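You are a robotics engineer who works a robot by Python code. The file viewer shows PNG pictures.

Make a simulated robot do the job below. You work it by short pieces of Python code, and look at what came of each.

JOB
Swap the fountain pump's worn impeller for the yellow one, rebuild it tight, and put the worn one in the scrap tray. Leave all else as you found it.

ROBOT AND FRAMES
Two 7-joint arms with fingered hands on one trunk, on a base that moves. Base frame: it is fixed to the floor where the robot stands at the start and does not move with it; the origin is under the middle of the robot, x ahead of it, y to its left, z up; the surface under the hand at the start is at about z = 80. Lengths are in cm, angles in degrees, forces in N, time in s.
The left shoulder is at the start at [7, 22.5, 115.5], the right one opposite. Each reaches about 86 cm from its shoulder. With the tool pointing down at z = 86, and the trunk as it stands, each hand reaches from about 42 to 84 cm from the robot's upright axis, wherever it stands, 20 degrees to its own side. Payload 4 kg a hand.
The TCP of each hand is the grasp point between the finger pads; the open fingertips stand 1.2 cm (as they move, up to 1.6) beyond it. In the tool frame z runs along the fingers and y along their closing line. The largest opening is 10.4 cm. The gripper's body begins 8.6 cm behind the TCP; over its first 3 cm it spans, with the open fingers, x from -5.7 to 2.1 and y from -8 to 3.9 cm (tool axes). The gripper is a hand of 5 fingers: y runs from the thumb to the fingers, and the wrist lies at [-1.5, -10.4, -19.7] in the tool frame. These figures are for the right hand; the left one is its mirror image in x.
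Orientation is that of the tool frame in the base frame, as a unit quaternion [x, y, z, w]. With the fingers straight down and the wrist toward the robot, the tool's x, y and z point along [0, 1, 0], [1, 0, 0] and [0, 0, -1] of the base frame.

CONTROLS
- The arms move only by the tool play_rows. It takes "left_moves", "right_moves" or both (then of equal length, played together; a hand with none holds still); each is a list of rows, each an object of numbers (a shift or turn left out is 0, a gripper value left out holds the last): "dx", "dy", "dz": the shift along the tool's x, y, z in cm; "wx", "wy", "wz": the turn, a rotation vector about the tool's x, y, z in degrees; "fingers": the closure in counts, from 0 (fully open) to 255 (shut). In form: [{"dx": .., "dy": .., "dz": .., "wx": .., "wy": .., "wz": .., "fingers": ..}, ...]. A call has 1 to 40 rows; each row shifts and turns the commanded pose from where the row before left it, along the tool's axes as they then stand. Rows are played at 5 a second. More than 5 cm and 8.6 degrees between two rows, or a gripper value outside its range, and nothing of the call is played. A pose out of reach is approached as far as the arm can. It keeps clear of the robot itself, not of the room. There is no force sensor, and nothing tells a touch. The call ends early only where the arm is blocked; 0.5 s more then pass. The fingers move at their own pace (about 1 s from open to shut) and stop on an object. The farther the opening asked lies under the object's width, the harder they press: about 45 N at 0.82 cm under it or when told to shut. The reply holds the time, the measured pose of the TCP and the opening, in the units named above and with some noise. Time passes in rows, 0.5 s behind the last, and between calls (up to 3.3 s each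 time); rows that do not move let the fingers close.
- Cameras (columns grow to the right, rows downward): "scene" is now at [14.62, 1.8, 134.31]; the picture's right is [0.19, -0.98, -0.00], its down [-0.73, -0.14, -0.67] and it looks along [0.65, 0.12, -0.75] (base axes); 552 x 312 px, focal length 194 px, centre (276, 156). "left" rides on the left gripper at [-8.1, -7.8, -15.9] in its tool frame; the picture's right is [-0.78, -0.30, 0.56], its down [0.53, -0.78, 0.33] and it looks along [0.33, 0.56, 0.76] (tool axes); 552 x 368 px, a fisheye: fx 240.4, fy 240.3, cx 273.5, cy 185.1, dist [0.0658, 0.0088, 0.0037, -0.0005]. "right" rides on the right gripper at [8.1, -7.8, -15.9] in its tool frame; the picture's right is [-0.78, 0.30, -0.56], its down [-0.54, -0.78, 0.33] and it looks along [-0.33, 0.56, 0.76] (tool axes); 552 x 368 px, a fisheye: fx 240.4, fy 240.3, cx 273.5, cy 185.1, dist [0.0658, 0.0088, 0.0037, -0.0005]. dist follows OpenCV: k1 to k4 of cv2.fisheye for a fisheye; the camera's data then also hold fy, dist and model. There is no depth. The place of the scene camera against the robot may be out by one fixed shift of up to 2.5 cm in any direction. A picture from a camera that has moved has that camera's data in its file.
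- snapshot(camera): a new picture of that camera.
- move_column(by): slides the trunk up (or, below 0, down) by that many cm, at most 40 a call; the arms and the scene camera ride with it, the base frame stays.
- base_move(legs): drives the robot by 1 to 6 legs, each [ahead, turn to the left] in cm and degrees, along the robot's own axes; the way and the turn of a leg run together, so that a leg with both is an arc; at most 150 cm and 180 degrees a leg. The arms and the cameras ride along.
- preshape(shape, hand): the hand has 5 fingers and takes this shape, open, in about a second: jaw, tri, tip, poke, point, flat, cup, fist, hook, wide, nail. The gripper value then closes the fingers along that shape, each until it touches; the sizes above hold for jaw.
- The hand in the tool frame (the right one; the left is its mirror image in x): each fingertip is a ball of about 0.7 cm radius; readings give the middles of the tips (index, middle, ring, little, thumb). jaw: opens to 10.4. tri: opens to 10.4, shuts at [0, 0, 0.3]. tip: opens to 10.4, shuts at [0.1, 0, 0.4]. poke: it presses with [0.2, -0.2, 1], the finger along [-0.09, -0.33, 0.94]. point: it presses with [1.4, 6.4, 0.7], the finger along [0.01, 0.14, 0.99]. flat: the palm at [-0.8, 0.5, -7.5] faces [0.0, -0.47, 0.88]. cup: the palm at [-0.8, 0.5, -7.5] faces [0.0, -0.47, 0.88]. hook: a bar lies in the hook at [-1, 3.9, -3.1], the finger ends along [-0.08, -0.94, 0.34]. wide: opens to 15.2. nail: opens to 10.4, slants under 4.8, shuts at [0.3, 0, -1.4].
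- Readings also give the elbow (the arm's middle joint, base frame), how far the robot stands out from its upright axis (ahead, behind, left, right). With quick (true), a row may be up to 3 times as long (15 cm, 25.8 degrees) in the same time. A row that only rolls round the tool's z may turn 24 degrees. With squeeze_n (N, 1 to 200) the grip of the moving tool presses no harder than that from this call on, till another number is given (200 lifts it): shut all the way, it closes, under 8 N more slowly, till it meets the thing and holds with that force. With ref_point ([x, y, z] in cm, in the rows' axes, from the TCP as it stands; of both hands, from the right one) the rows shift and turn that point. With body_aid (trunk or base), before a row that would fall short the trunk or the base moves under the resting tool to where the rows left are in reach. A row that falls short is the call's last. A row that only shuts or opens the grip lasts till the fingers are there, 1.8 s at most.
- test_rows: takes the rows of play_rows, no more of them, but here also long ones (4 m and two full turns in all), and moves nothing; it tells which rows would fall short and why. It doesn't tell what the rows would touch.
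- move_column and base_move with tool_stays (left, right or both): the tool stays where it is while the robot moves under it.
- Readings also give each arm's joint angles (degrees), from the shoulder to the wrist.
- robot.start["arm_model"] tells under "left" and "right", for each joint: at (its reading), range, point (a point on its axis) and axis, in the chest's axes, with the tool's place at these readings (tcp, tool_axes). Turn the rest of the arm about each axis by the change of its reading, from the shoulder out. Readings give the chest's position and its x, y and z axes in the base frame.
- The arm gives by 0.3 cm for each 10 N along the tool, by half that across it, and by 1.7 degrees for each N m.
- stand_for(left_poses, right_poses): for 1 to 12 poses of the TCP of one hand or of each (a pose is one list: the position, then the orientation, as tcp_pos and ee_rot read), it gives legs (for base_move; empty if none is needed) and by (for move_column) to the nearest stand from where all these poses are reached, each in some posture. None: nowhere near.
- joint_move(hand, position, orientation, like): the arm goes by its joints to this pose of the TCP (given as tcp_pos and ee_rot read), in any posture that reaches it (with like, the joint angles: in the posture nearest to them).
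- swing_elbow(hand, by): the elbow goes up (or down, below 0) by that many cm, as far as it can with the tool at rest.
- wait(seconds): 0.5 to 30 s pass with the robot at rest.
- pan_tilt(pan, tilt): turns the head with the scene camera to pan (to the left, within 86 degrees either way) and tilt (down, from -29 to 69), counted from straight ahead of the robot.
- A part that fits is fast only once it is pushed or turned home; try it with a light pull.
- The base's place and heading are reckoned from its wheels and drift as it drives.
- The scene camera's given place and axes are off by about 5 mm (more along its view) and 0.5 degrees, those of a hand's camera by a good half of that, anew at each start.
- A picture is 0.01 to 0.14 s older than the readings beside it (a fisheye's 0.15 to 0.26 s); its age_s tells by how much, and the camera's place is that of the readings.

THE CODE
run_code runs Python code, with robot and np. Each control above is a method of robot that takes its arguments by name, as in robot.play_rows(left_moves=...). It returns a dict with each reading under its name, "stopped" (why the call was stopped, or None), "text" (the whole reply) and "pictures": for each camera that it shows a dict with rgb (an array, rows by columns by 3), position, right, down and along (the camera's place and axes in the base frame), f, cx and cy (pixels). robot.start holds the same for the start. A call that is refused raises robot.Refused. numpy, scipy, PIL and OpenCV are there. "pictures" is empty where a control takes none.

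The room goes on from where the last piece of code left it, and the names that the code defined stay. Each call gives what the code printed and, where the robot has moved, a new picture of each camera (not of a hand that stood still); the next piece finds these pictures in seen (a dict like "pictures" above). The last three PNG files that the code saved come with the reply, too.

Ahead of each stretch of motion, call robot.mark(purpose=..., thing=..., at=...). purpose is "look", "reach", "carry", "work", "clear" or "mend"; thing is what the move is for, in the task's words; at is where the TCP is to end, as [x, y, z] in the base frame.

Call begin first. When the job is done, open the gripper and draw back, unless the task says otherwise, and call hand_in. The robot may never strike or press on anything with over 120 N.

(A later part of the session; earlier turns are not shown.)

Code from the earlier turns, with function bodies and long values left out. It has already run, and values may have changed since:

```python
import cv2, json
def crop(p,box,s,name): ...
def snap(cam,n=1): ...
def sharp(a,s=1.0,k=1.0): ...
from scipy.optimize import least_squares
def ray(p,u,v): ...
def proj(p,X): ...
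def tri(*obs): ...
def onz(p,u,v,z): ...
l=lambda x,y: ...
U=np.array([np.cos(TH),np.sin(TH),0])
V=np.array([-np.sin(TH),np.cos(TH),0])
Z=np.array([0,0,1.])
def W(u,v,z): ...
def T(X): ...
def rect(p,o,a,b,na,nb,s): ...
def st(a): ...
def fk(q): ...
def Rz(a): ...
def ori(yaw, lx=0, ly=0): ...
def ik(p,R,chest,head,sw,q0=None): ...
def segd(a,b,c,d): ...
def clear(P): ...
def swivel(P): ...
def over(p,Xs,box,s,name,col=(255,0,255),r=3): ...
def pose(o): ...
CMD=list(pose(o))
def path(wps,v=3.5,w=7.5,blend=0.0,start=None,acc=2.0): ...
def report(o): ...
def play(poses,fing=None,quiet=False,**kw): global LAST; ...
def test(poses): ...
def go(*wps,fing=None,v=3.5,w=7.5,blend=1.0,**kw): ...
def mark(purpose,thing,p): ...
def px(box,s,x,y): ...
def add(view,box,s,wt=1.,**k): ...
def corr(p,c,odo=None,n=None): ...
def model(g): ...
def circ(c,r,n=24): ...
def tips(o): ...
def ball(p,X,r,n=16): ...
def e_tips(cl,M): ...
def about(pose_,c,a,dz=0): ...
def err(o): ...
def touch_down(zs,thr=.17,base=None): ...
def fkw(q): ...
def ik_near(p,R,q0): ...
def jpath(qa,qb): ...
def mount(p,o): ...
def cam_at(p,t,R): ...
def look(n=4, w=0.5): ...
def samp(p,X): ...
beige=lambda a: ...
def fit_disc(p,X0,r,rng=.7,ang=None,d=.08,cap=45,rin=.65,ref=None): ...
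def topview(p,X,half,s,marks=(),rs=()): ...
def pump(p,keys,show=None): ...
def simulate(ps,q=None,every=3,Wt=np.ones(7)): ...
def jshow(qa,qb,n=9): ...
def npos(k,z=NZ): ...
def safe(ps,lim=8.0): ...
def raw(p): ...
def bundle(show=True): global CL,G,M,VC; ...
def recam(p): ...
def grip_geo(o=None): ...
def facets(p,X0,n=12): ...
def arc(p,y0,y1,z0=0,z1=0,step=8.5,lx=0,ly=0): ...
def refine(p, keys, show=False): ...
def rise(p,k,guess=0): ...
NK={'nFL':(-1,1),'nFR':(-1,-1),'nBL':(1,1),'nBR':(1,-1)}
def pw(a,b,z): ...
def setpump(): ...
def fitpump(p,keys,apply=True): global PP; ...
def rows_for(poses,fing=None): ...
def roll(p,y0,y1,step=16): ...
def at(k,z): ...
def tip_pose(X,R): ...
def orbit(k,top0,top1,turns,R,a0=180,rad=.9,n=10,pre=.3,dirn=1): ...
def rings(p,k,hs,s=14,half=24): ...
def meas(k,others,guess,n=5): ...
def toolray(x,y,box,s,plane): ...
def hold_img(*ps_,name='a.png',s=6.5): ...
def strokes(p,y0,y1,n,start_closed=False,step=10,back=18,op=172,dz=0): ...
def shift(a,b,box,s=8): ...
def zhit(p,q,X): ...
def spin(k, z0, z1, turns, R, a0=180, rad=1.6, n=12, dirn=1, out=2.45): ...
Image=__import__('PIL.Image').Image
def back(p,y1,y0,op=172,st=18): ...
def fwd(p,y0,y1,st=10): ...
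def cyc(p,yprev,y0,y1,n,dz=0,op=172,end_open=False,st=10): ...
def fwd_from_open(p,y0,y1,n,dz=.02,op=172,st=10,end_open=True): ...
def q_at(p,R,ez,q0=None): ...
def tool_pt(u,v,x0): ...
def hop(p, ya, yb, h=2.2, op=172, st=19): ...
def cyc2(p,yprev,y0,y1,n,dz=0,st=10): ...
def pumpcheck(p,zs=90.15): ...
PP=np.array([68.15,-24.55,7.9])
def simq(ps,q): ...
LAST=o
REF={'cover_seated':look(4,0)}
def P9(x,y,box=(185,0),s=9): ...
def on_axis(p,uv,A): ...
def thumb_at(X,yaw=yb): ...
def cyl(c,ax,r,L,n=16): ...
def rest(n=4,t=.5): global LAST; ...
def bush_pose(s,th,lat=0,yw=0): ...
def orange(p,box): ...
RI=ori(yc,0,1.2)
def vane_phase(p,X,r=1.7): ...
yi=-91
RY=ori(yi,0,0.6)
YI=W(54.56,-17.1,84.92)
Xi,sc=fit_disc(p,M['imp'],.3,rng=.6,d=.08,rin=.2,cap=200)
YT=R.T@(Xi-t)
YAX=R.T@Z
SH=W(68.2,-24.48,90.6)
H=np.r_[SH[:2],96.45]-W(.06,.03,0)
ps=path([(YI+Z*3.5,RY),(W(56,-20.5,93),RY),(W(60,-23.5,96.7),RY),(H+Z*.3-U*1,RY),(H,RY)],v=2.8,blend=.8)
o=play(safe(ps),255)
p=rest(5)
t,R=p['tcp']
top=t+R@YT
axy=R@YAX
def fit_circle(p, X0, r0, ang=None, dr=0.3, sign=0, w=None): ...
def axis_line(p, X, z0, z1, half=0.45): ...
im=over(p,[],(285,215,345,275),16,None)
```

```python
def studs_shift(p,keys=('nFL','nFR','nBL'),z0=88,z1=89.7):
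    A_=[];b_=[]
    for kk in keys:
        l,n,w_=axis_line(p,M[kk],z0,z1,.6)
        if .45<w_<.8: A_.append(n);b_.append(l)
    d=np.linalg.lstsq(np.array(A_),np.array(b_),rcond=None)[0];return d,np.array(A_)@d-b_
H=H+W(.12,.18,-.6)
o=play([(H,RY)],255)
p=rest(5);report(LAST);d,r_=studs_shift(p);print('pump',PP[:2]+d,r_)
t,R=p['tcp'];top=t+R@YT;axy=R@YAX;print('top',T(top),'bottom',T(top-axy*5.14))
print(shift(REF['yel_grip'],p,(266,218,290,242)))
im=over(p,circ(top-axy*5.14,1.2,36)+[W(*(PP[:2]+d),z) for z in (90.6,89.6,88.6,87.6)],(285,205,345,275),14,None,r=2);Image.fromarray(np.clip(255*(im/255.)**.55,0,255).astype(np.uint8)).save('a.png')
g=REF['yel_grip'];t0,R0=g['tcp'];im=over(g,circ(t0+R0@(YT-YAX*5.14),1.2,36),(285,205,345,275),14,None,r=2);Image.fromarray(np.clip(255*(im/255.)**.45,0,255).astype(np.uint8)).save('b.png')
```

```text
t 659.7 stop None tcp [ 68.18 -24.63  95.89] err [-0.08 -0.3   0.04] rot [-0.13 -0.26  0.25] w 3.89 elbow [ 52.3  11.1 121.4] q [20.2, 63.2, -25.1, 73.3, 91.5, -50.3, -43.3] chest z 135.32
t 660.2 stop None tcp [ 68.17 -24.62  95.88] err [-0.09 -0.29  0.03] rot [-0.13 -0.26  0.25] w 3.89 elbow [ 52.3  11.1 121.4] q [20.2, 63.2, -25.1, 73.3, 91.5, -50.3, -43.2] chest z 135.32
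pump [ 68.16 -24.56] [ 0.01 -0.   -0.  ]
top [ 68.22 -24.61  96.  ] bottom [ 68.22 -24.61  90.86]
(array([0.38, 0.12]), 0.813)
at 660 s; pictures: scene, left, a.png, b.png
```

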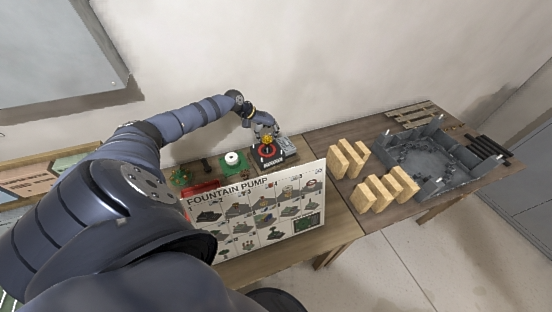

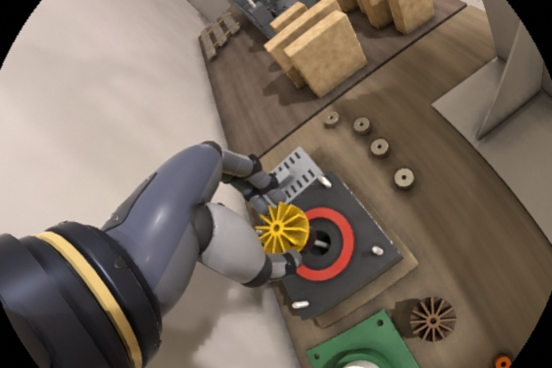

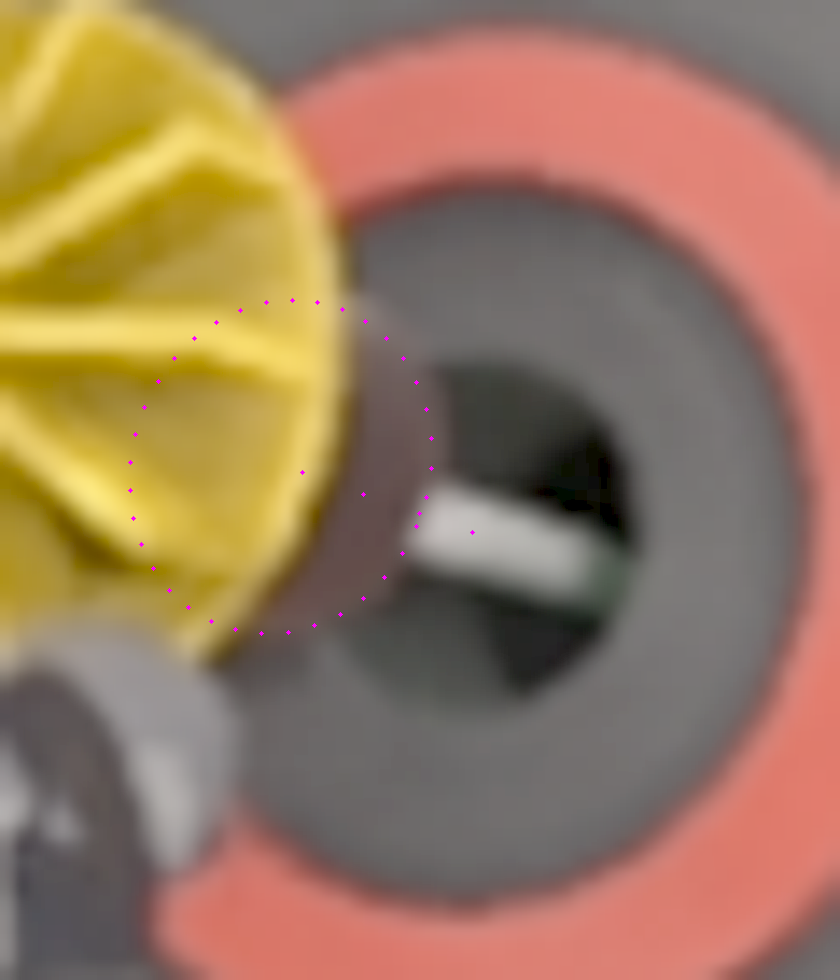

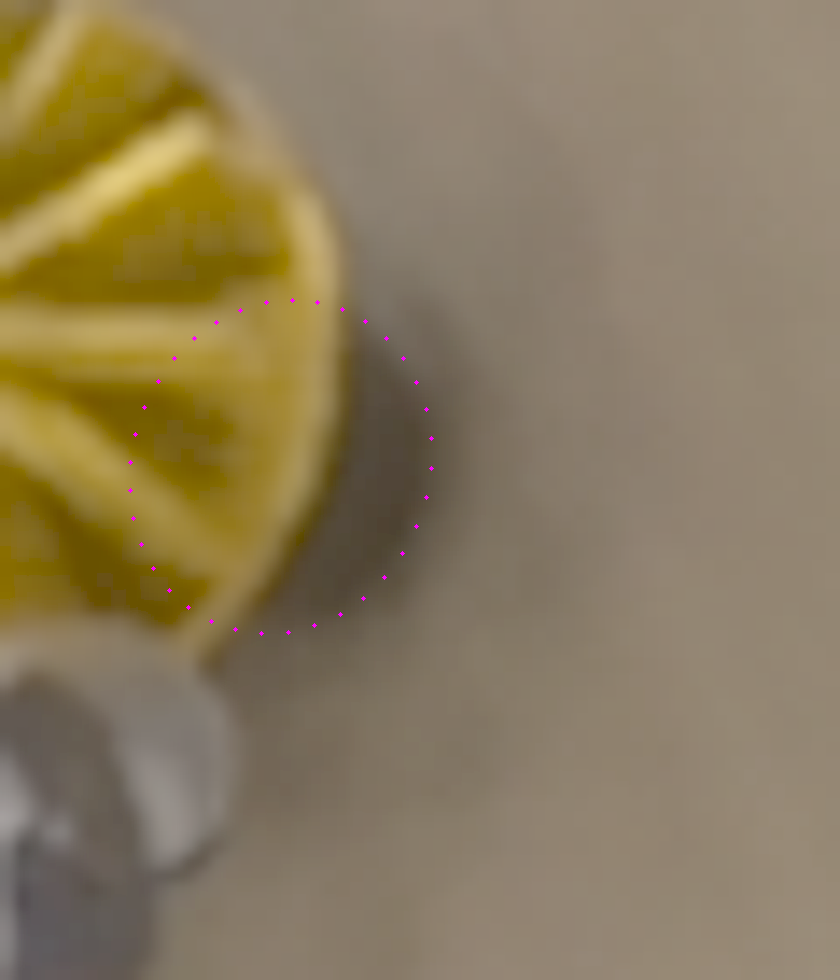

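```python
H=H+W(.02,.06,0)
mark('work','yellow impeller',H-Z*6.6)
o=play([(H-Z*z,RY) for z in (.25,.5,.8,1.1)],255);grip_geo()
p1=rest(4);report(LAST);d,r_=studs_shift(p1);print('pump',PP[:2]+d,r_)
print(shift(p,p1,(266,218,290,242)))
Image.fromarray(np.hstack([np.clip(255*(over(x,[],(250,185,345,285),6,None)/255.)**.7,0,255).astype(np.uint8) for x in (p,p1)])).save('a.png')
```

```text
t 661.3 stop None tcp [ 68.23 -24.35  94.92] err [-0.05 -0.08  0.17] rot [-0.11 -0.15  0.24] w 3.89 elbow [ 51.8  10.6 120.9] q [19.7, 62.4, -25.1, 72.2, 91.6, -49.7, -44.5] chest z 135.32
  tips [[-0.92, 2.47, 0.46], [0.76, 2.61, 0.35], [0.11, -2.89, 0.34]] centre [ 0.14 -0.11] R 2.78 windup 2.0
t 661.8 stop None tcp [ 68.25 -24.32  94.95] err [-0.03 -0.05  0.2 ] rot [-0.13 -0.26  0.25] w 3.89 elbow [ 51.8  10.6 120.9] q [19.7, 62.4, -25.1, 72.2, 91.6, -49.7, -44.5] chest z 135.32
pump [ 68.21 -24.43] [-0.  0.  0.]
(array([0., 0.]), 0.997)
at 662 s; pictures: scene, left, a.png
```

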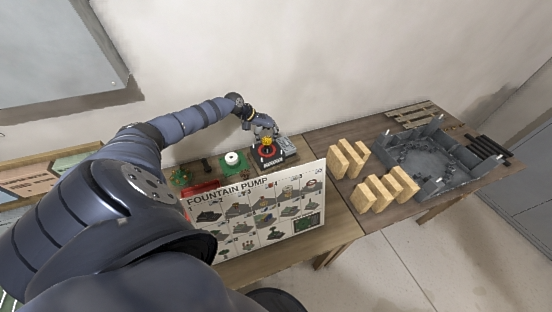

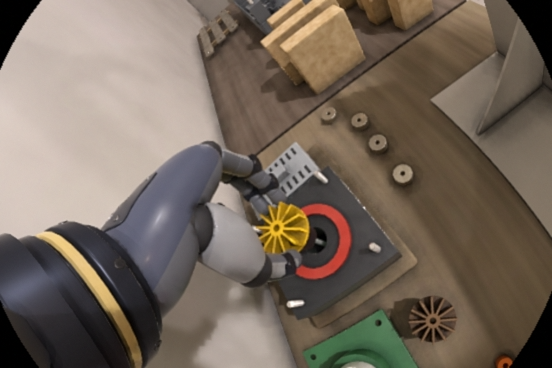

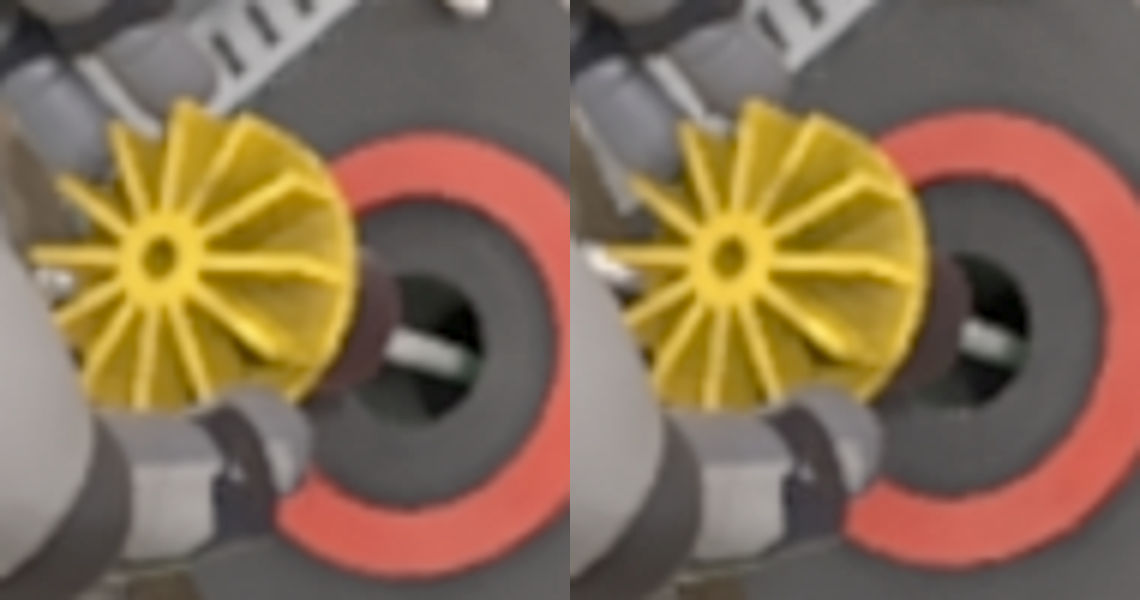

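```python
H2=np.r_[(H-V*.08)[:2],89.2]
ps=path([(H2+Z*.6,RY)],v=.9,acc=1)+[(H2+Z*.25,RY),(H2,RY)]
o=play(safe(ps),255);grip_geo()
p2=rest(4);report(LAST);d,r_=studs_shift(p2);print('pump',PP[:2]+d,r_)
print(shift(p1,p2,(284,218,300,242)))
Image.fromarray(np.hstack([over(x,[],(240,175,335,290),6,None) for x in (REF['worn_grip'],p2)])).save('a.png')
```

```text
t 663.7 stop None tcp [ 68.28 -24.5   89.33] err [-0.   -0.15  0.13] rot [-0.13 -0.26  0.25] w 3.88 elbow [ 50.7   9.  118. ] q [19.9, 55.9, -25.5, 63.6, 91.5, -47.3, -52.3] chest z 135.32
  tips [[-0.92, 2.47, 0.46], [0.76, 2.61, 0.35], [-0.08, -2.96, 0.31]] centre [ 0.14 -0.15] R 2.82 windup 0.0
t 664.2 stop None tcp [ 68.28 -24.51  89.32] err [-0.   -0.16  0.12] rot [-0.13 -0.26  0.25] w 3.88 elbow [ 50.7   9.  118. ] q [19.8, 55.9, -25.5, 63.7, 91.5, -47.3, -52.3] chest z 135.32
pump [ 68.2  -24.51] [-0.02  0.02  0.01]
(array([ 0.38, -0.38]), 0.965)
at 664 s; pictures: scene, left, a.png
```

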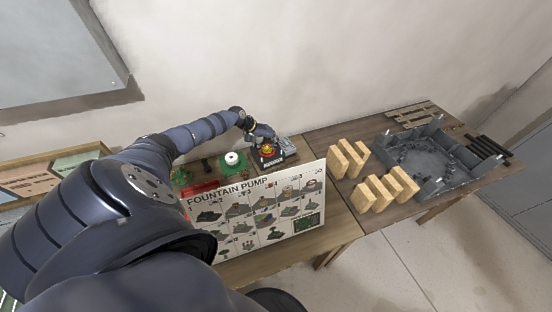

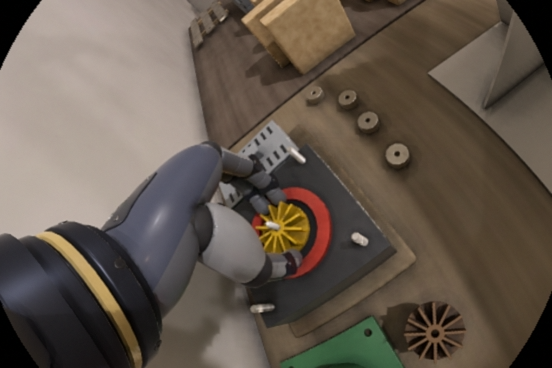

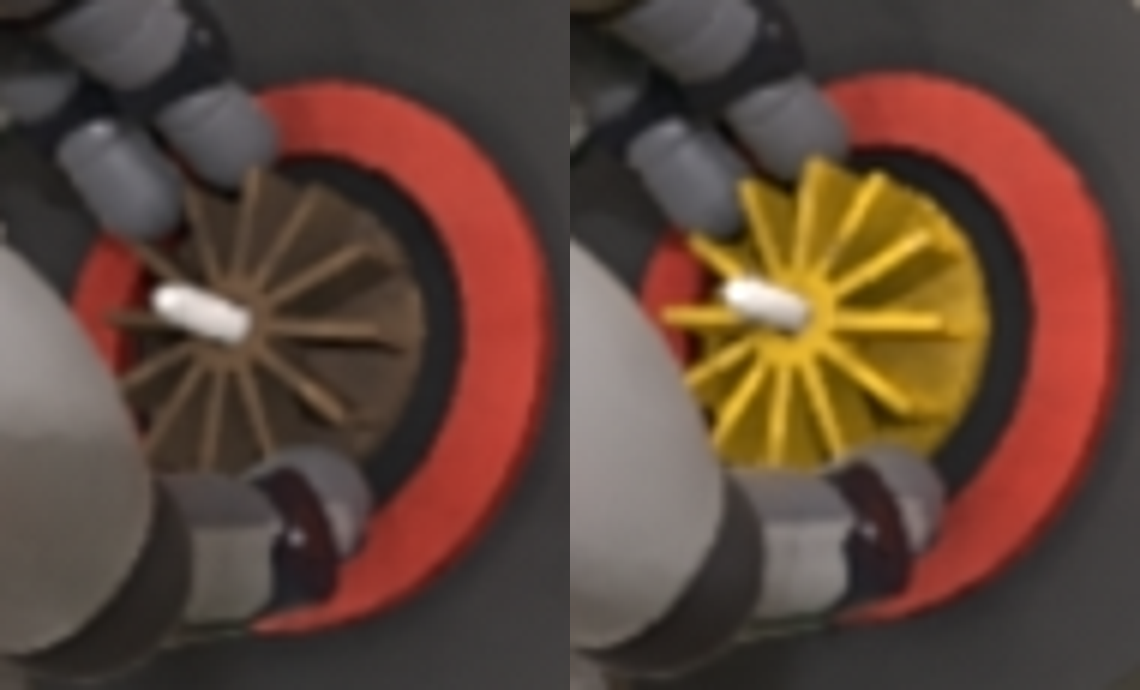

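```python
mark('clear','yellow impeller',H2+Z*2.6)
o=play([(H2,RY)],120,quiet=True)
o=play([(H2+Z*.8,ori(-89,0,.8)),(H2+Z*1.8,ori(-85,0,1)),(H2+Z*2.55,RI)],120)
p3=rest(5);report(LAST);d,r_=studs_shift(p3);print('pump',PP[:2]+d,r_)
A_=W(*(PP[:2]+d),0)
Image.fromarray(np.hstack([over(x,[],(255,190,350,285),6,None) for x in (REF['worn_top'],p3)])).save('a.png')
d0,_=studs_shift(REF['worn_top']);print(PP[:2]+d0)
def hub_height(p,A_):
    best=[]
    for z in np.arange(88.7,89.7,.03):
        X=np.r_[A_[:2],z];th=np.radians(np.arange(0,360,1.));D_=np.cos(th)[:,None]*U+np.sin(th)[:,None]*V
        g=np.mean([samp(p,X+D_*rr).sum(1) for rr in (1.0,1.3,1.6,1.9)],0);best.append((abs(((g-g.mean())*np.exp(12j*th)).mean()),z))
    return max(best)
print('worn',hub_height(REF['worn_top'],W(*(PP[:2]+d0),0)),'yellow',hub_height(p3,A_))
```

```text
t 666.7 stop None tcp [ 68.15 -24.33  91.92] err [-0.13  0.02  0.17] rot [ 0.15 -0.01  0.29] w 5.5 elbow [ 51.6  11.2 119.8] q [16.5, 60.8, -25.8, 72.8, 85.1, -41.9, -33.3] chest z 135.32
t 667.2 stop None tcp [ 68.16 -24.33  91.89] err [-0.12  0.02  0.14] rot [ 0.15 -0.01  0.18] w 5.5 elbow [ 51.3  11.6 119.6] q [16.5, 60.8, -25.8, 72.7, 85.2, -42.0, -33.5] chest z 135.32
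pump [ 68.11 -24.39] [-0.02  0.01  0.01]
[ 68.18 -24.52]
worn (np.float64(24.632469193035675), np.float64(89.21000000000002)) yellow (np.float64(45.955993936171375), np.float64(89.27000000000002))
at 667 s; pictures: scene, left, a.png
```

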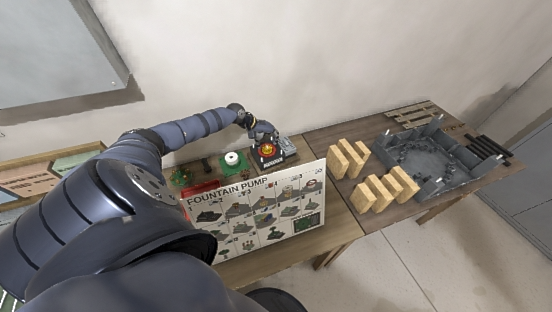

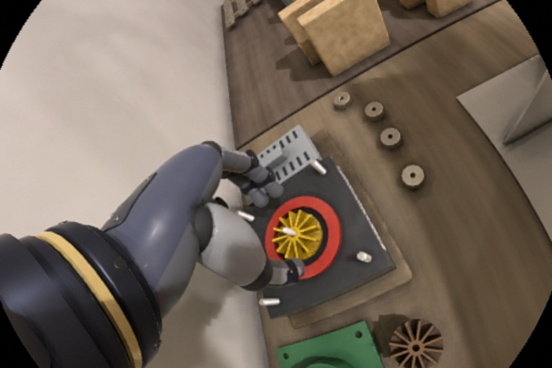

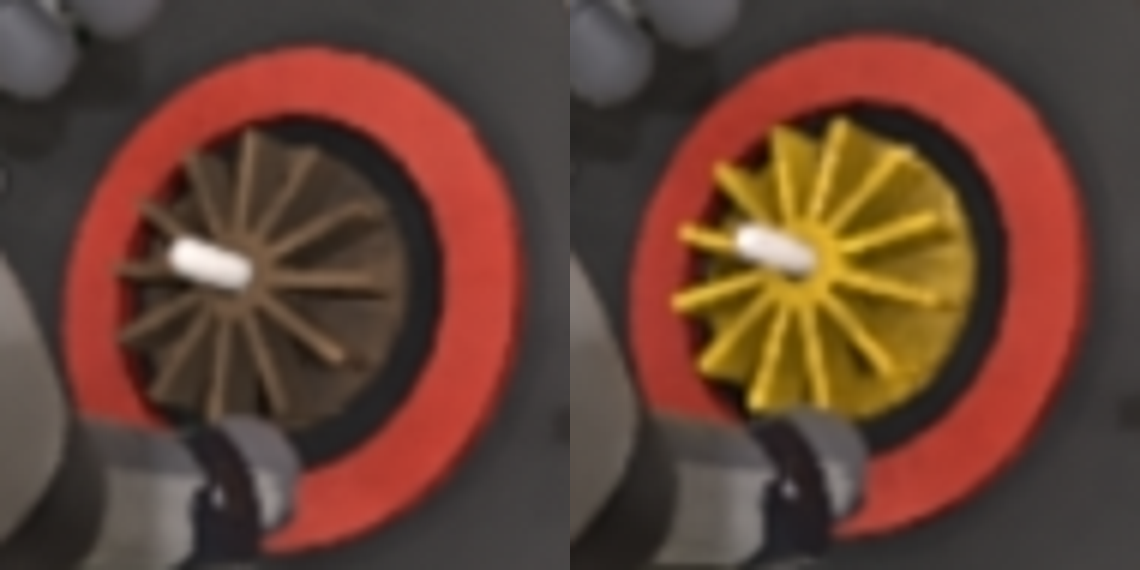

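```python
PP=np.array([68.17,-24.5,7.9]);setpump()
BG=np.r_[M['bush'][:2],81.3]
for yw in (-145,-155):
    RB=ori(yw,0,1.5)
    ps=path([(W(66,-21,93),ori(-95)),(W(59,-8,89.5),ori(yw+12)),(BG+Z*4,RB),(BG+Z*1.6,RB)],blend=1.0)
    print(yw);q,mc=simulate(ps,every=2);print(mc)
    ps2=path([(BG,RB),(BG+Z*7,RB),(W(63,-14,93),ori(-125)),(W(68.2,-24.5,92.5),ori(-95))],start=ps[-1]);print(simulate(ps2,q=q,every=3))
```

```text
-145
[ 67.7 -23.5  92.1] e 0.0 clr 15.3 elbow [ 52.  12. 120.] [ 15.  62. -25.  74.  89. -43. -39.]
[ 65.2 -19.4  92.5] e 0.01 clr 17.2 elbow [ 52.  15. 122.] [  6.  67. -20.  78. 101. -48. -57.]
[ 62.6 -14.7  91.3] e 0.0 clr 18.2 elbow [ 51.  17. 123.] [ -4.  69. -15.  79. 111. -53. -76.]
[60.  -9.9 90. ] e 0.0 clr 18.6 elbow [ 51.  19. 124.] [-14.  71. -10.  80. 117. -58. -93.]
[57.8 -5.4 86.9] e 0.0 clr 17.4 elbow [ 50.  20. 123.] [ -18.   69.  -10.   77.  118.  -64. -109.]
[57.  -3.6 82.9] e 0.0 clr 15.2 elbow [ 49.  19. 120.] [ -14.   64.  -14.   70.  114.  -68. -117.]
15.241581086554728
[57.  -3.6 81.3] e 0.0 clr 14.2 elbow [ 48.  18. 119.] [ -11.   61.  -16.   67.  113.  -68. -119.]
[58.3 -5.7 89.3] e 0.01 clr 19.0 elbow [ 50.  20. 125.] [ -20.   72.   -8.   79.  120.  -65. -108.]
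[ 62.8 -13.6  92.8] e 0.0 clr 18.6 elbow [ 51.  16. 123.] [ -0.  69. -15.  76. 112. -64. -88.]
[ 66.4 -20.9  92.7] e 0.0 clr 15.4 elbow [ 52.  12. 120.] [ 15.  62. -22.  70. 100. -56. -65.]
[ 68.2 -24.5  92.5] e 0.0 clr 14.3 elbow [ 52.   9. 119.] [ 22.  59. -25.  66.  93. -52. -53.]
(array([ 21.7 ,  58.54, -25.44,  66.39,  92.59, -52.42, -53.02]), np.float64(14.211576548676105))
-155
[ 67.6 -23.4  92.1] e 0.0 clr 15.3 elbow [ 52.  12. 120.] [ 15.  62. -25.  74.  89. -43. -39.]
[ 65.3 -19.6  92.6] e 0.01 clr 17.1 elbow [ 52.  15. 122.] [  7.  66. -20.  77. 101. -49. -58.]
[ 63.1 -15.7  91.6] e 0.0 clr 17.8 elbow [ 51.  16. 122.] [  0.  68. -16.  77. 109. -56. -77.]
[ 61.  -11.7  90.5] e 0.0 clr 18.2 elbow [ 51.  17. 123.] [ -5.  69. -14.  77. 114. -63. -93.]
[58.9 -7.7 88.9] e 0.0 clr 18.0 elbow [ 51.  18. 123.] [ -10.   70.  -14.   76.  115.  -68. -107.]
[57.1 -3.7 84.5] e 0.0 clr 16.0 elbow [ 50.  18. 121.] [ -10.   66.  -17.   71.  112.  -73. -121.]
[57.  -3.6 82.9] e 0.0 clr 14.9 elbow [ 49.  18. 120.] [  -8.   63.  -19.   68.  110.  -74. -123.]
14.914554629501728
[57.  -3.6 81.4] e 0.0 clr 13.9 elbow [ 49.  17. 119.] [  -5.   61.  -20.   64.  109.  -74. -125.]
[58.3 -5.8 89.3] e 0.0 clr 18.8 elbow [ 51.  19. 124.] [ -13.   71.  -13.   77.  117.  -71. -113.]
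[ 62.6 -13.3  92.7] e 0.0 clr 18.7 elbow [ 51.  17. 123.] [ -0.  69. -15.  75. 113. -65. -89.]
[ 66.3 -20.8  92.7] e 0.0 clr 15.5 elbow [ 52.  12. 120.] [ 15.  63. -22.  70. 101. -57. -66.]
[ 68.2 -24.5  92.5] e 0.0 clr 14.3 elbow [ 52.   9. 119.] [ 22.  59. -26.  66.  93. -52. -53.]
(array([ 21.77,  58.62, -25.64,  66.39,  92.73, -52.33, -53.03]), np.float64(13.868570282266889))
at 667 s; pictures: none, as the robot has not moved
```

```python
yw=-150;RB=ori(yw,0,1.5)
mark('reach','orange bush',BG)
ps=path([(W(66,-21,93),ori(-95)),(W(59,-8,89.5),ori(yw+12)),(BG+Z*4,RB),(BG+Z*1.7,RB)],blend=1.0)
o=play(safe(ps),[120]*2+[185]*(len(ps)-2))
p=rest(5);report(LAST)
X,sc=fit_disc(p,M['bush'],.82,rng=.5,rin=.75);print('bush',T(X),sc)
over(p,cyl(X-Z*.6,Z,.82,1.2)+sum([ball(p,x,.7) for x in tips(LAST)[[0,1,4]]],[]),(240,175,340,285),9,'a.png',r=2);
```

```text
t 669.9 stop None tcp [56.81 -3.62 83.38] err [-0.22 -0.06  0.38] rot [-0.01 -0.02  0.24] w 2.77 elbow [ 49.3  18.2 120.6] q [-11.2, 64.9, -17.0, 69.9, 113.9, -69.9, -119.8] chest z 135.27
t 670.4 stop None tcp [56.81 -3.6  83.41] err [-0.22 -0.04  0.41] rot [0.16 0.01 0.45] w 2.77 elbow [ 49.2  18.4 120.8] q [-11.3, 64.9, -16.9, 70.0, 113.9, -69.8, -119.7] chest z 135.27
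bush [56.87 -3.51 81.27] 5.759810320156336
at 670 s; pictures: scene, left, a.png
```

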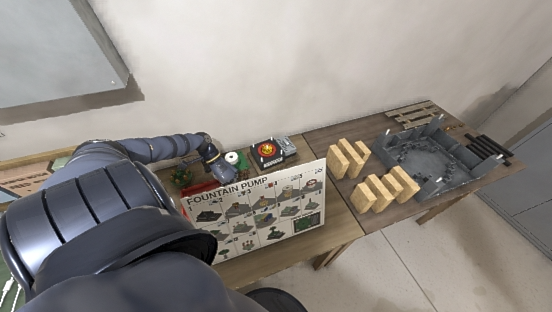

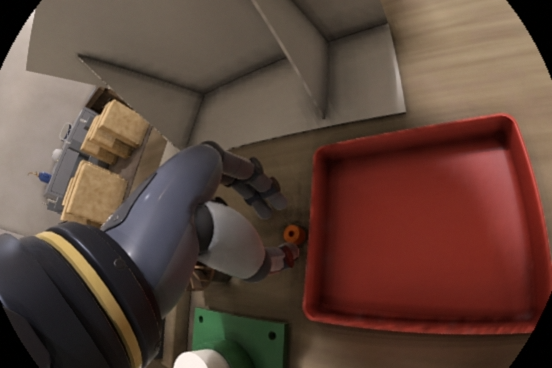

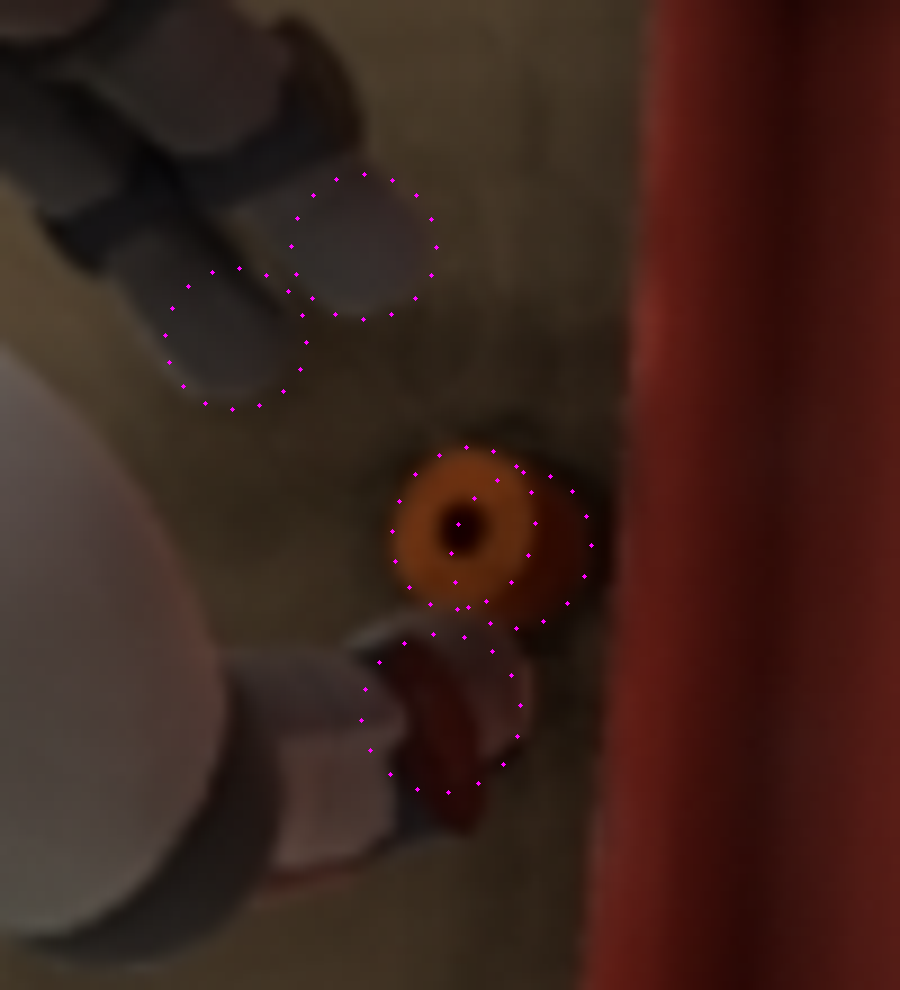

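```python
def settle(tgt,R_,fing,tol=.07,n=2,axes=(1,1,1)):
    # nudge the command until the reading is on the target
    for i in range(n):
        e=(tgt-pose(LAST)[0])*axes
        if np.abs(e).max()<tol: break
        play([(CMD[0]+e*.85,R_)],fing,quiet=True)
    report(LAST)
BG=np.r_[X[:2],81.36]+RB[:,1]*.08
o=play(path([(BG+W(.15,.03,-.05),RB)],v=.8),190)
settle(BG,RB,190,tol=.1,n=1);print(T(tips(LAST)[0]),T(tips(LAST)[1]),T(tips(LAST)[4]))
p=rest(4);X2,sc=fit_disc(p,M['bush'],.82,rng=.5,rin=.75);t,R=p['tcp'];print('bush',T(X2),sc,'in tool',R.T@(X2-t))
over(p,cyl(X2-Z*.6,Z,.82,1.2)+sum([ball(p,x,.7) for x in tips(LAST)[[0,1,4]]],[]),(240,175,340,285),9,'a.png',r=2);
```

```text
t 671.6 stop None tcp [56.79 -3.76 81.52] err [-0.16 -0.25  0.21] rot [0.16 0.01 0.45] w 2.64 elbow [ 48.4  17.7 119.1] q [-8.7, 62.0, -18.4, 66.5, 111.8, -70.3, -121.2] chest z 135.27
t 672.0 stop None tcp [56.71 -3.44 81.35] err [-0.24 -0.11  0.17] rot [0.16 0.01 0.45] w 2.64 elbow [ 48.5  17.8 119.1] q [-9.0, 62.0, -18.3, 66.4, 111.9, -70.2, -121.5] chest z 135.27
[54.41 -3.73 81.05] [55.31 -5.12 81.02] [58.61 -2.34 81.01]
bush [56.98 -3.44 81.27] 6.16782390831596 in tool [ 0.13 -0.24  0.07]
at 673 s; pictures: scene, left, a.png
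```

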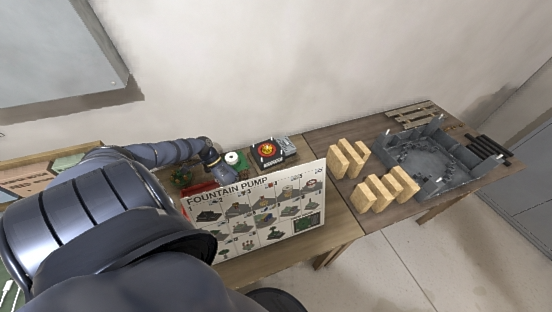

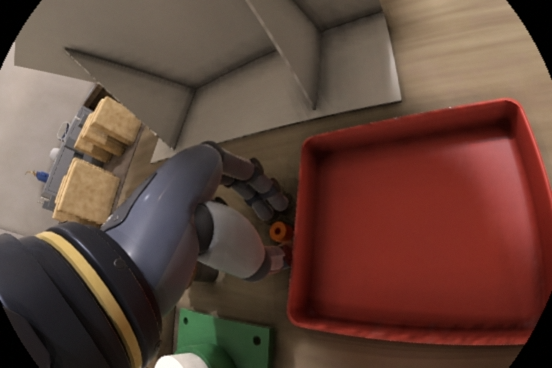

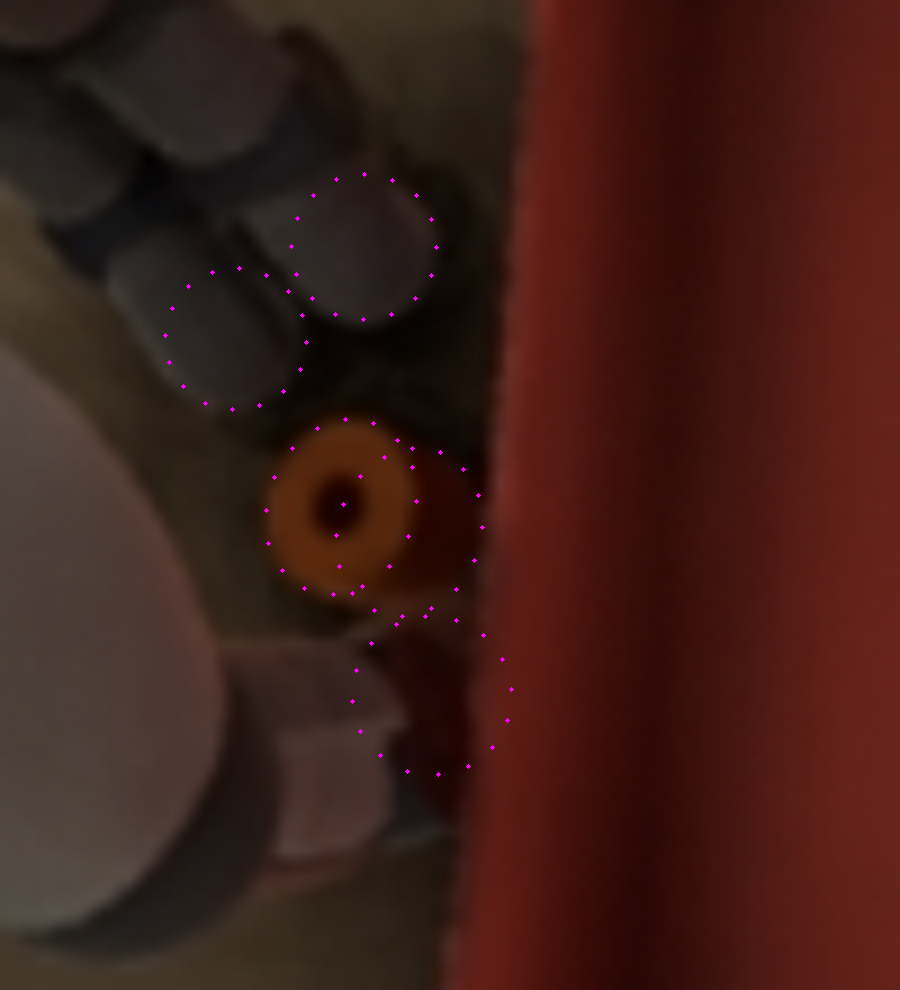

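```python
c0=CMD[0]+W(.1,-.05,-.1)
o=play([(c0,RB)]*3,[190,255,255],squeeze_n=3);grip_geo();print(T(tips(o)[0]),T(tips(o)[1]),T(tips(o)[4]))
p=rest(3);grip_geo()
over(p,sum([ball(p,x,.7) for x in tips(LAST)[[0,1,4]]],[]),(240,175,340,285),9,'a.png',r=2);
```

```text
t 674.2 stop None tcp [56.91 -3.51 81.29] err [-0.14 -0.13  0.21] rot [ 0.25 -0.06  0.45] w 0.54 elbow [ 48.5  17.8 118.9] q [-8.4, 61.7, -18.5, 65.7, 111.6, -70.5, -121.7] chest z 135.27
  tips [[-0.8, 0.91, 0.39], [0.92, 0.95, 0.4], [-0.04, -1.42, 0.3]] centre [ 0.08 -0.09] R 1.34 windup -2.0
[55.71 -3.29 80.92] [56.55 -4.79 80.91] [58.11 -2.76 80.96]
  tips [[-0.8, 0.91, 0.39], [0.92, 0.95, 0.4], [-0.04, -1.42, 0.3]] centre [ 0.08 -0.09] R 1.34 windup -2.0
at 675 s; pictures: scene, left, a.png
```

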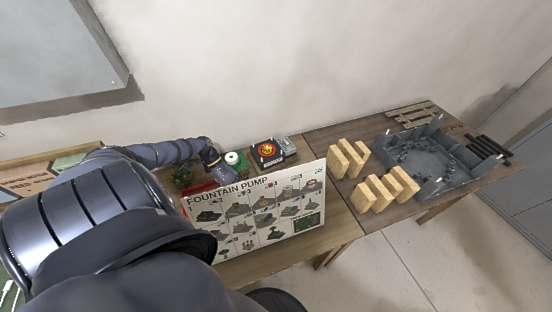

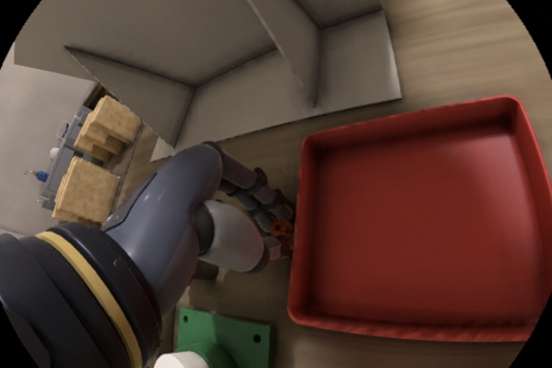

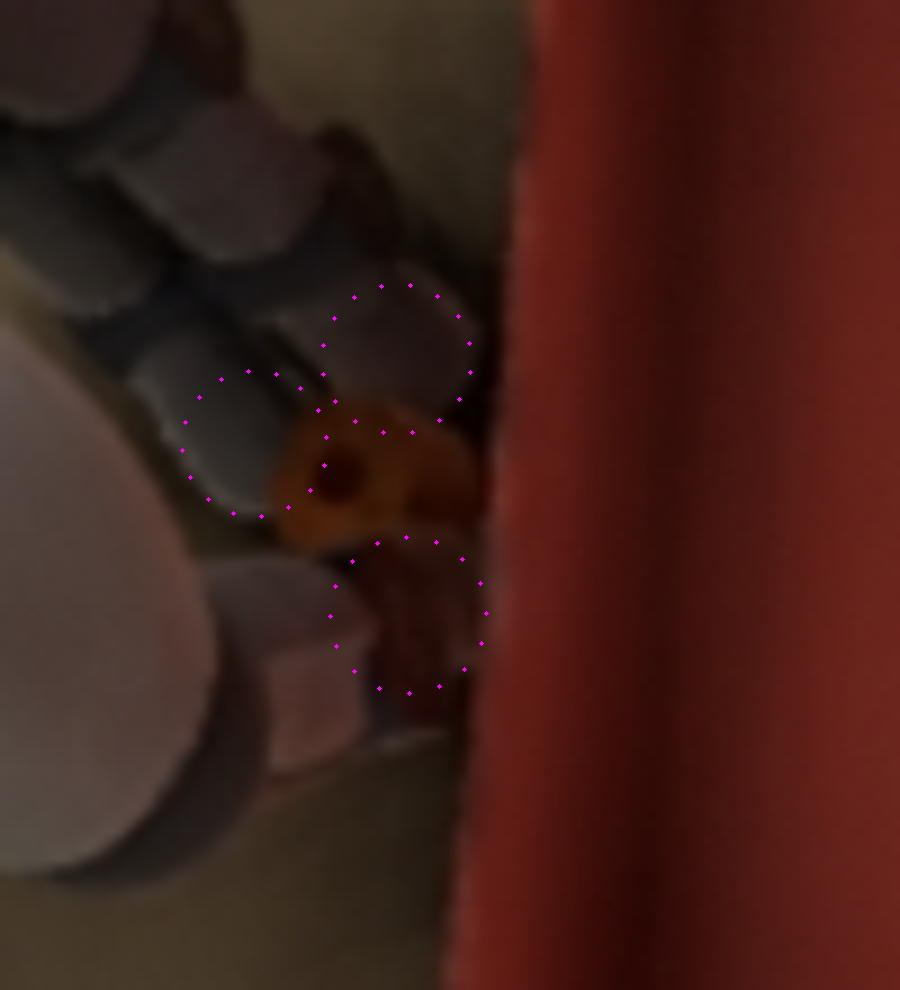

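```python
o=play([(c0-Z*.3,RB)],255);grip_geo();print(T(tips(o)[0]),T(tips(o)[1]),T(tips(o)[4]))
pa=rest(4);REF['bush_grip']=pa
mark('carry','orange bush',np.r_[SH[:2],90.3])
o=play([(c0+Z*z,RB) for z in (.3,.8)],255);grip_geo()
pb=rest(4);pc=rest(4,1.5);grip_geo()
print(shift(pa,pb,(271,222,286,234)),shift(pb,pc,(271,222,286,234)))
gam=lambda im,g=.6:np.clip(255*(im/255.)**g,0,255).astype(np.uint8)
Image.fromarray(gam(np.hstack([over(x,[],(258,205,302,255),9,None) for x in (pa,pb,pc)]))).save('a.png')
```

```text
t 675.1 stop None tcp [57.05 -3.6  81.16] err [-0.01 -0.21  0.38] rot [ 0.2  -0.31  0.45] w 0.54 elbow [ 48.6  17.3 118.6] q [-7.9, 61.5, -18.6, 65.3, 111.3, -70.6, -121.7] chest z 135.35
  tips [[-0.82, 1.0, 0.37], [0.92, 0.95, 0.4], [-0.13, -1.39, 0.38]] centre [ 0.02 -0.05] R 1.35 windup -4.0
[55.76 -3.4  80.81] [56.69 -4.87 80.78] [58.17 -2.78 80.75]
t 676.5 stop None tcp [56.77 -3.51 81.99] err [-0.29 -0.13  0.11] rot [-0.   -0.01  0.45] w 0.38 elbow [ 48.6  17.9 119.5] q [-9.5, 62.6, -17.7, 67.3, 112.2, -70.3, -120.9] chest z 135.35
  tips [[-0.82, 1.0, 0.37], [0.96, 0.9, 0.49], [0.08, -1.36, 0.43]] centre [ 0.01 -0.03] R 1.33 windup 0.0
  tips [[-0.82, 1.0, 0.37], [0.96, 0.9, 0.49], [0.08, -1.36, 0.43]] centre [ 0.01 -0.03] R 1.33 windup 0.0
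(array([-0.25,  0.25]), 0.868) (array([0., 0.]), 0.993)
at 678 s; pictures: scene, left, a.png
```

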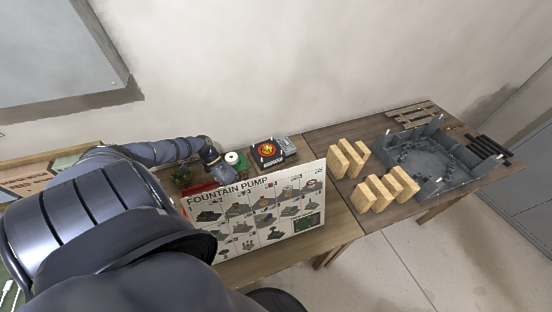

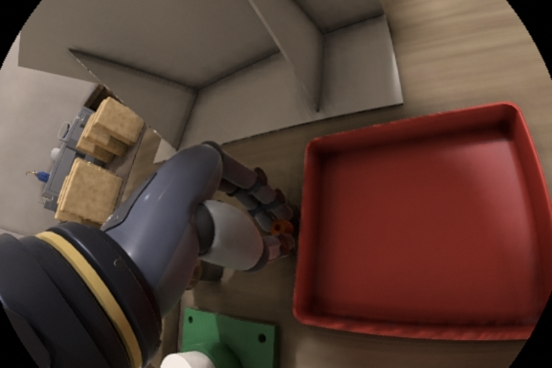

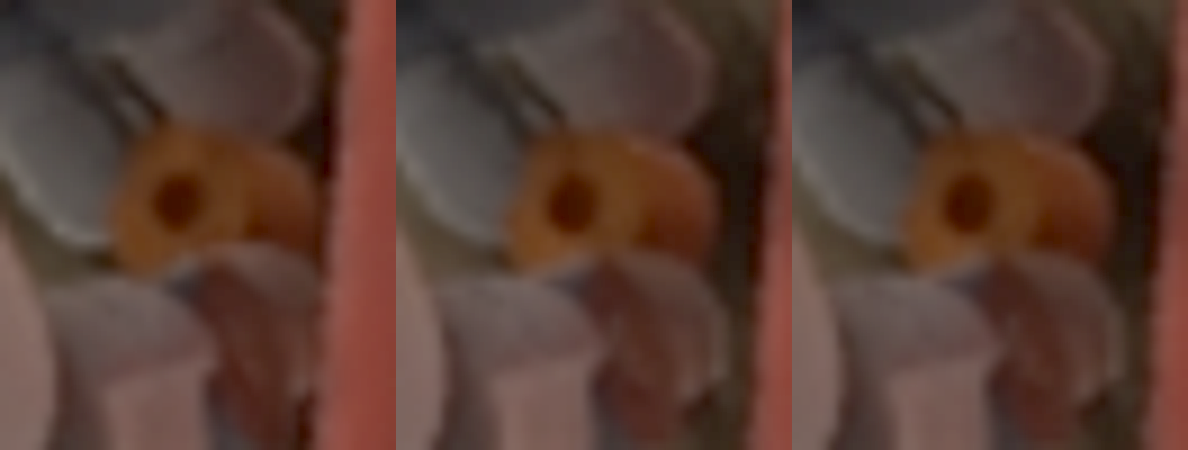

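```python
def tool_cyl(p,uv,ztop,ay,ax_,r=.82,L=1.2):
    t,R=p['tcp'];o_,d=ray(p,*uv);o2=R.T@(o_-t);d2=R.T@d;top=o2+d2*(ztop-o2[2])/d2[2]
    a=np.array([np.tan(np.radians(ax_)),np.tan(np.radians(ay)),1]);a/=np.linalg.norm(a)
    return top,a,cyl(t+R@(top+a*L/2),R@a,r,L,24)
pc=look(8,0)
out=[]
for ay,ax_ in ((0,0),(10,0),(20,0)):
    top,a,pts=tool_cyl(pc,P9(968-792,203,(258,205),9),-.12,ay,ax_);print(top,a)
    out.append(over(pc,pts,(264,212,298,242),14,None,r=2))
Image.fromarray(gam(np.hstack(out))).save('a.png')
top,a,pts=tool_cyl(pa,P9(179,201,(258,205),9),-.12,-1.5,0);print(top)
Image.fromarray(gam(over(pa,pts,(264,212,298,242),14,None,r=2))).save('b.png')
```

```text
[-0.07 -0.05 -0.12] [0. 0. 1.]
[-0.07 -0.05 -0.12] [0.   0.17 0.98]
[-0.07 -0.05 -0.12] [0.   0.34 0.94]
[-0.11 -0.05 -0.12]
at 678 s; pictures: a.png, b.png
```

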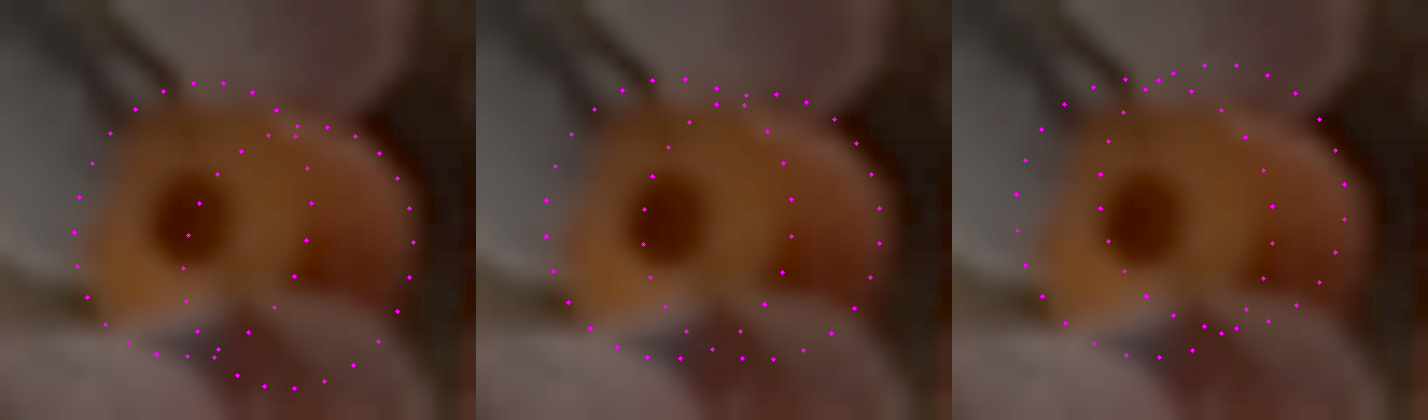

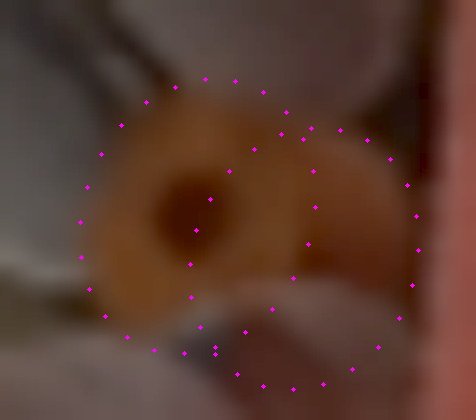

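```python
SH=pw(0,0,90.6);RU=ori(-95,-1.5,-3.5)
BTOP=np.array([-.07,-.05,-.12]);BAX=np.array([-.03,.07,1.]);BAX/=np.linalg.norm(BAX);print('axis in world',T(RU@BAX))
H=SH+Z*.65-RU@(BTOP+BAX*1.2)
ps=path([(BG+Z*5,RB),(W(59,-7,90.5),ori(-140)),(W(63.5,-15,93.3),ori(-120)),(H+Z*1.2+V*1.5,RU),(H,RU)],v=3,blend=.8)
o=play(safe(ps),255);grip_geo()
p=rest(6);report(LAST);d,r_=studs_shift(p);print('pump',PP[:2]+d,r_)
print(shift(pc,p,(273,223,283,233)))
t,R=p['tcp'];print('bottom',T(t+R@(BTOP+BAX*1.2)))
Image.fromarray(gam(over(p,cyl(t+R@(BTOP+BAX*.6),R@BAX,.82,1.2,24)+[W(*(PP[:2]+d),z) for z in (90.6,89.9,89.2)],(260,205,320,255),16,None,r=2),.8)).save('a.png')
```

```text
axis in world [-0.   -0.01 -1.  ]
t 681.3 stop None tcp [ 68.02 -24.77  92.25] err [-0.23 -0.23 -0.08] rot [ 0.17 -0.05 -0.01] w 0.55 elbow [ 51.7   8.6 119.5] q [23.7, 58.0, -27.4, 67.4, 86.5, -53.7, -48.4] chest z 135.37
  tips [[-0.87, 0.95, 0.35], [0.96, 0.9, 0.49], [0.0, -1.3, 0.3]] centre [0.02 0.  ] R 1.3 windup -1.0
t 681.8 stop None tcp [ 68.   -24.76  92.25] err [-0.25 -0.22 -0.08] rot [ 0.29 -0.07 -0.12] w 0.55 elbow [ 51.7   9.1 119.2] q [23.5, 58.1, -27.3, 67.6, 86.5, -53.6, -48.5] chest z 135.36
pump [ 68.16 -24.53] [-0.01  0.01  0.  ]
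(array([ 0.38, -0.25]), 0.861)
bottom [ 67.93 -24.71  91.17]
at 682 s; pictures: scene, left, a.png
```

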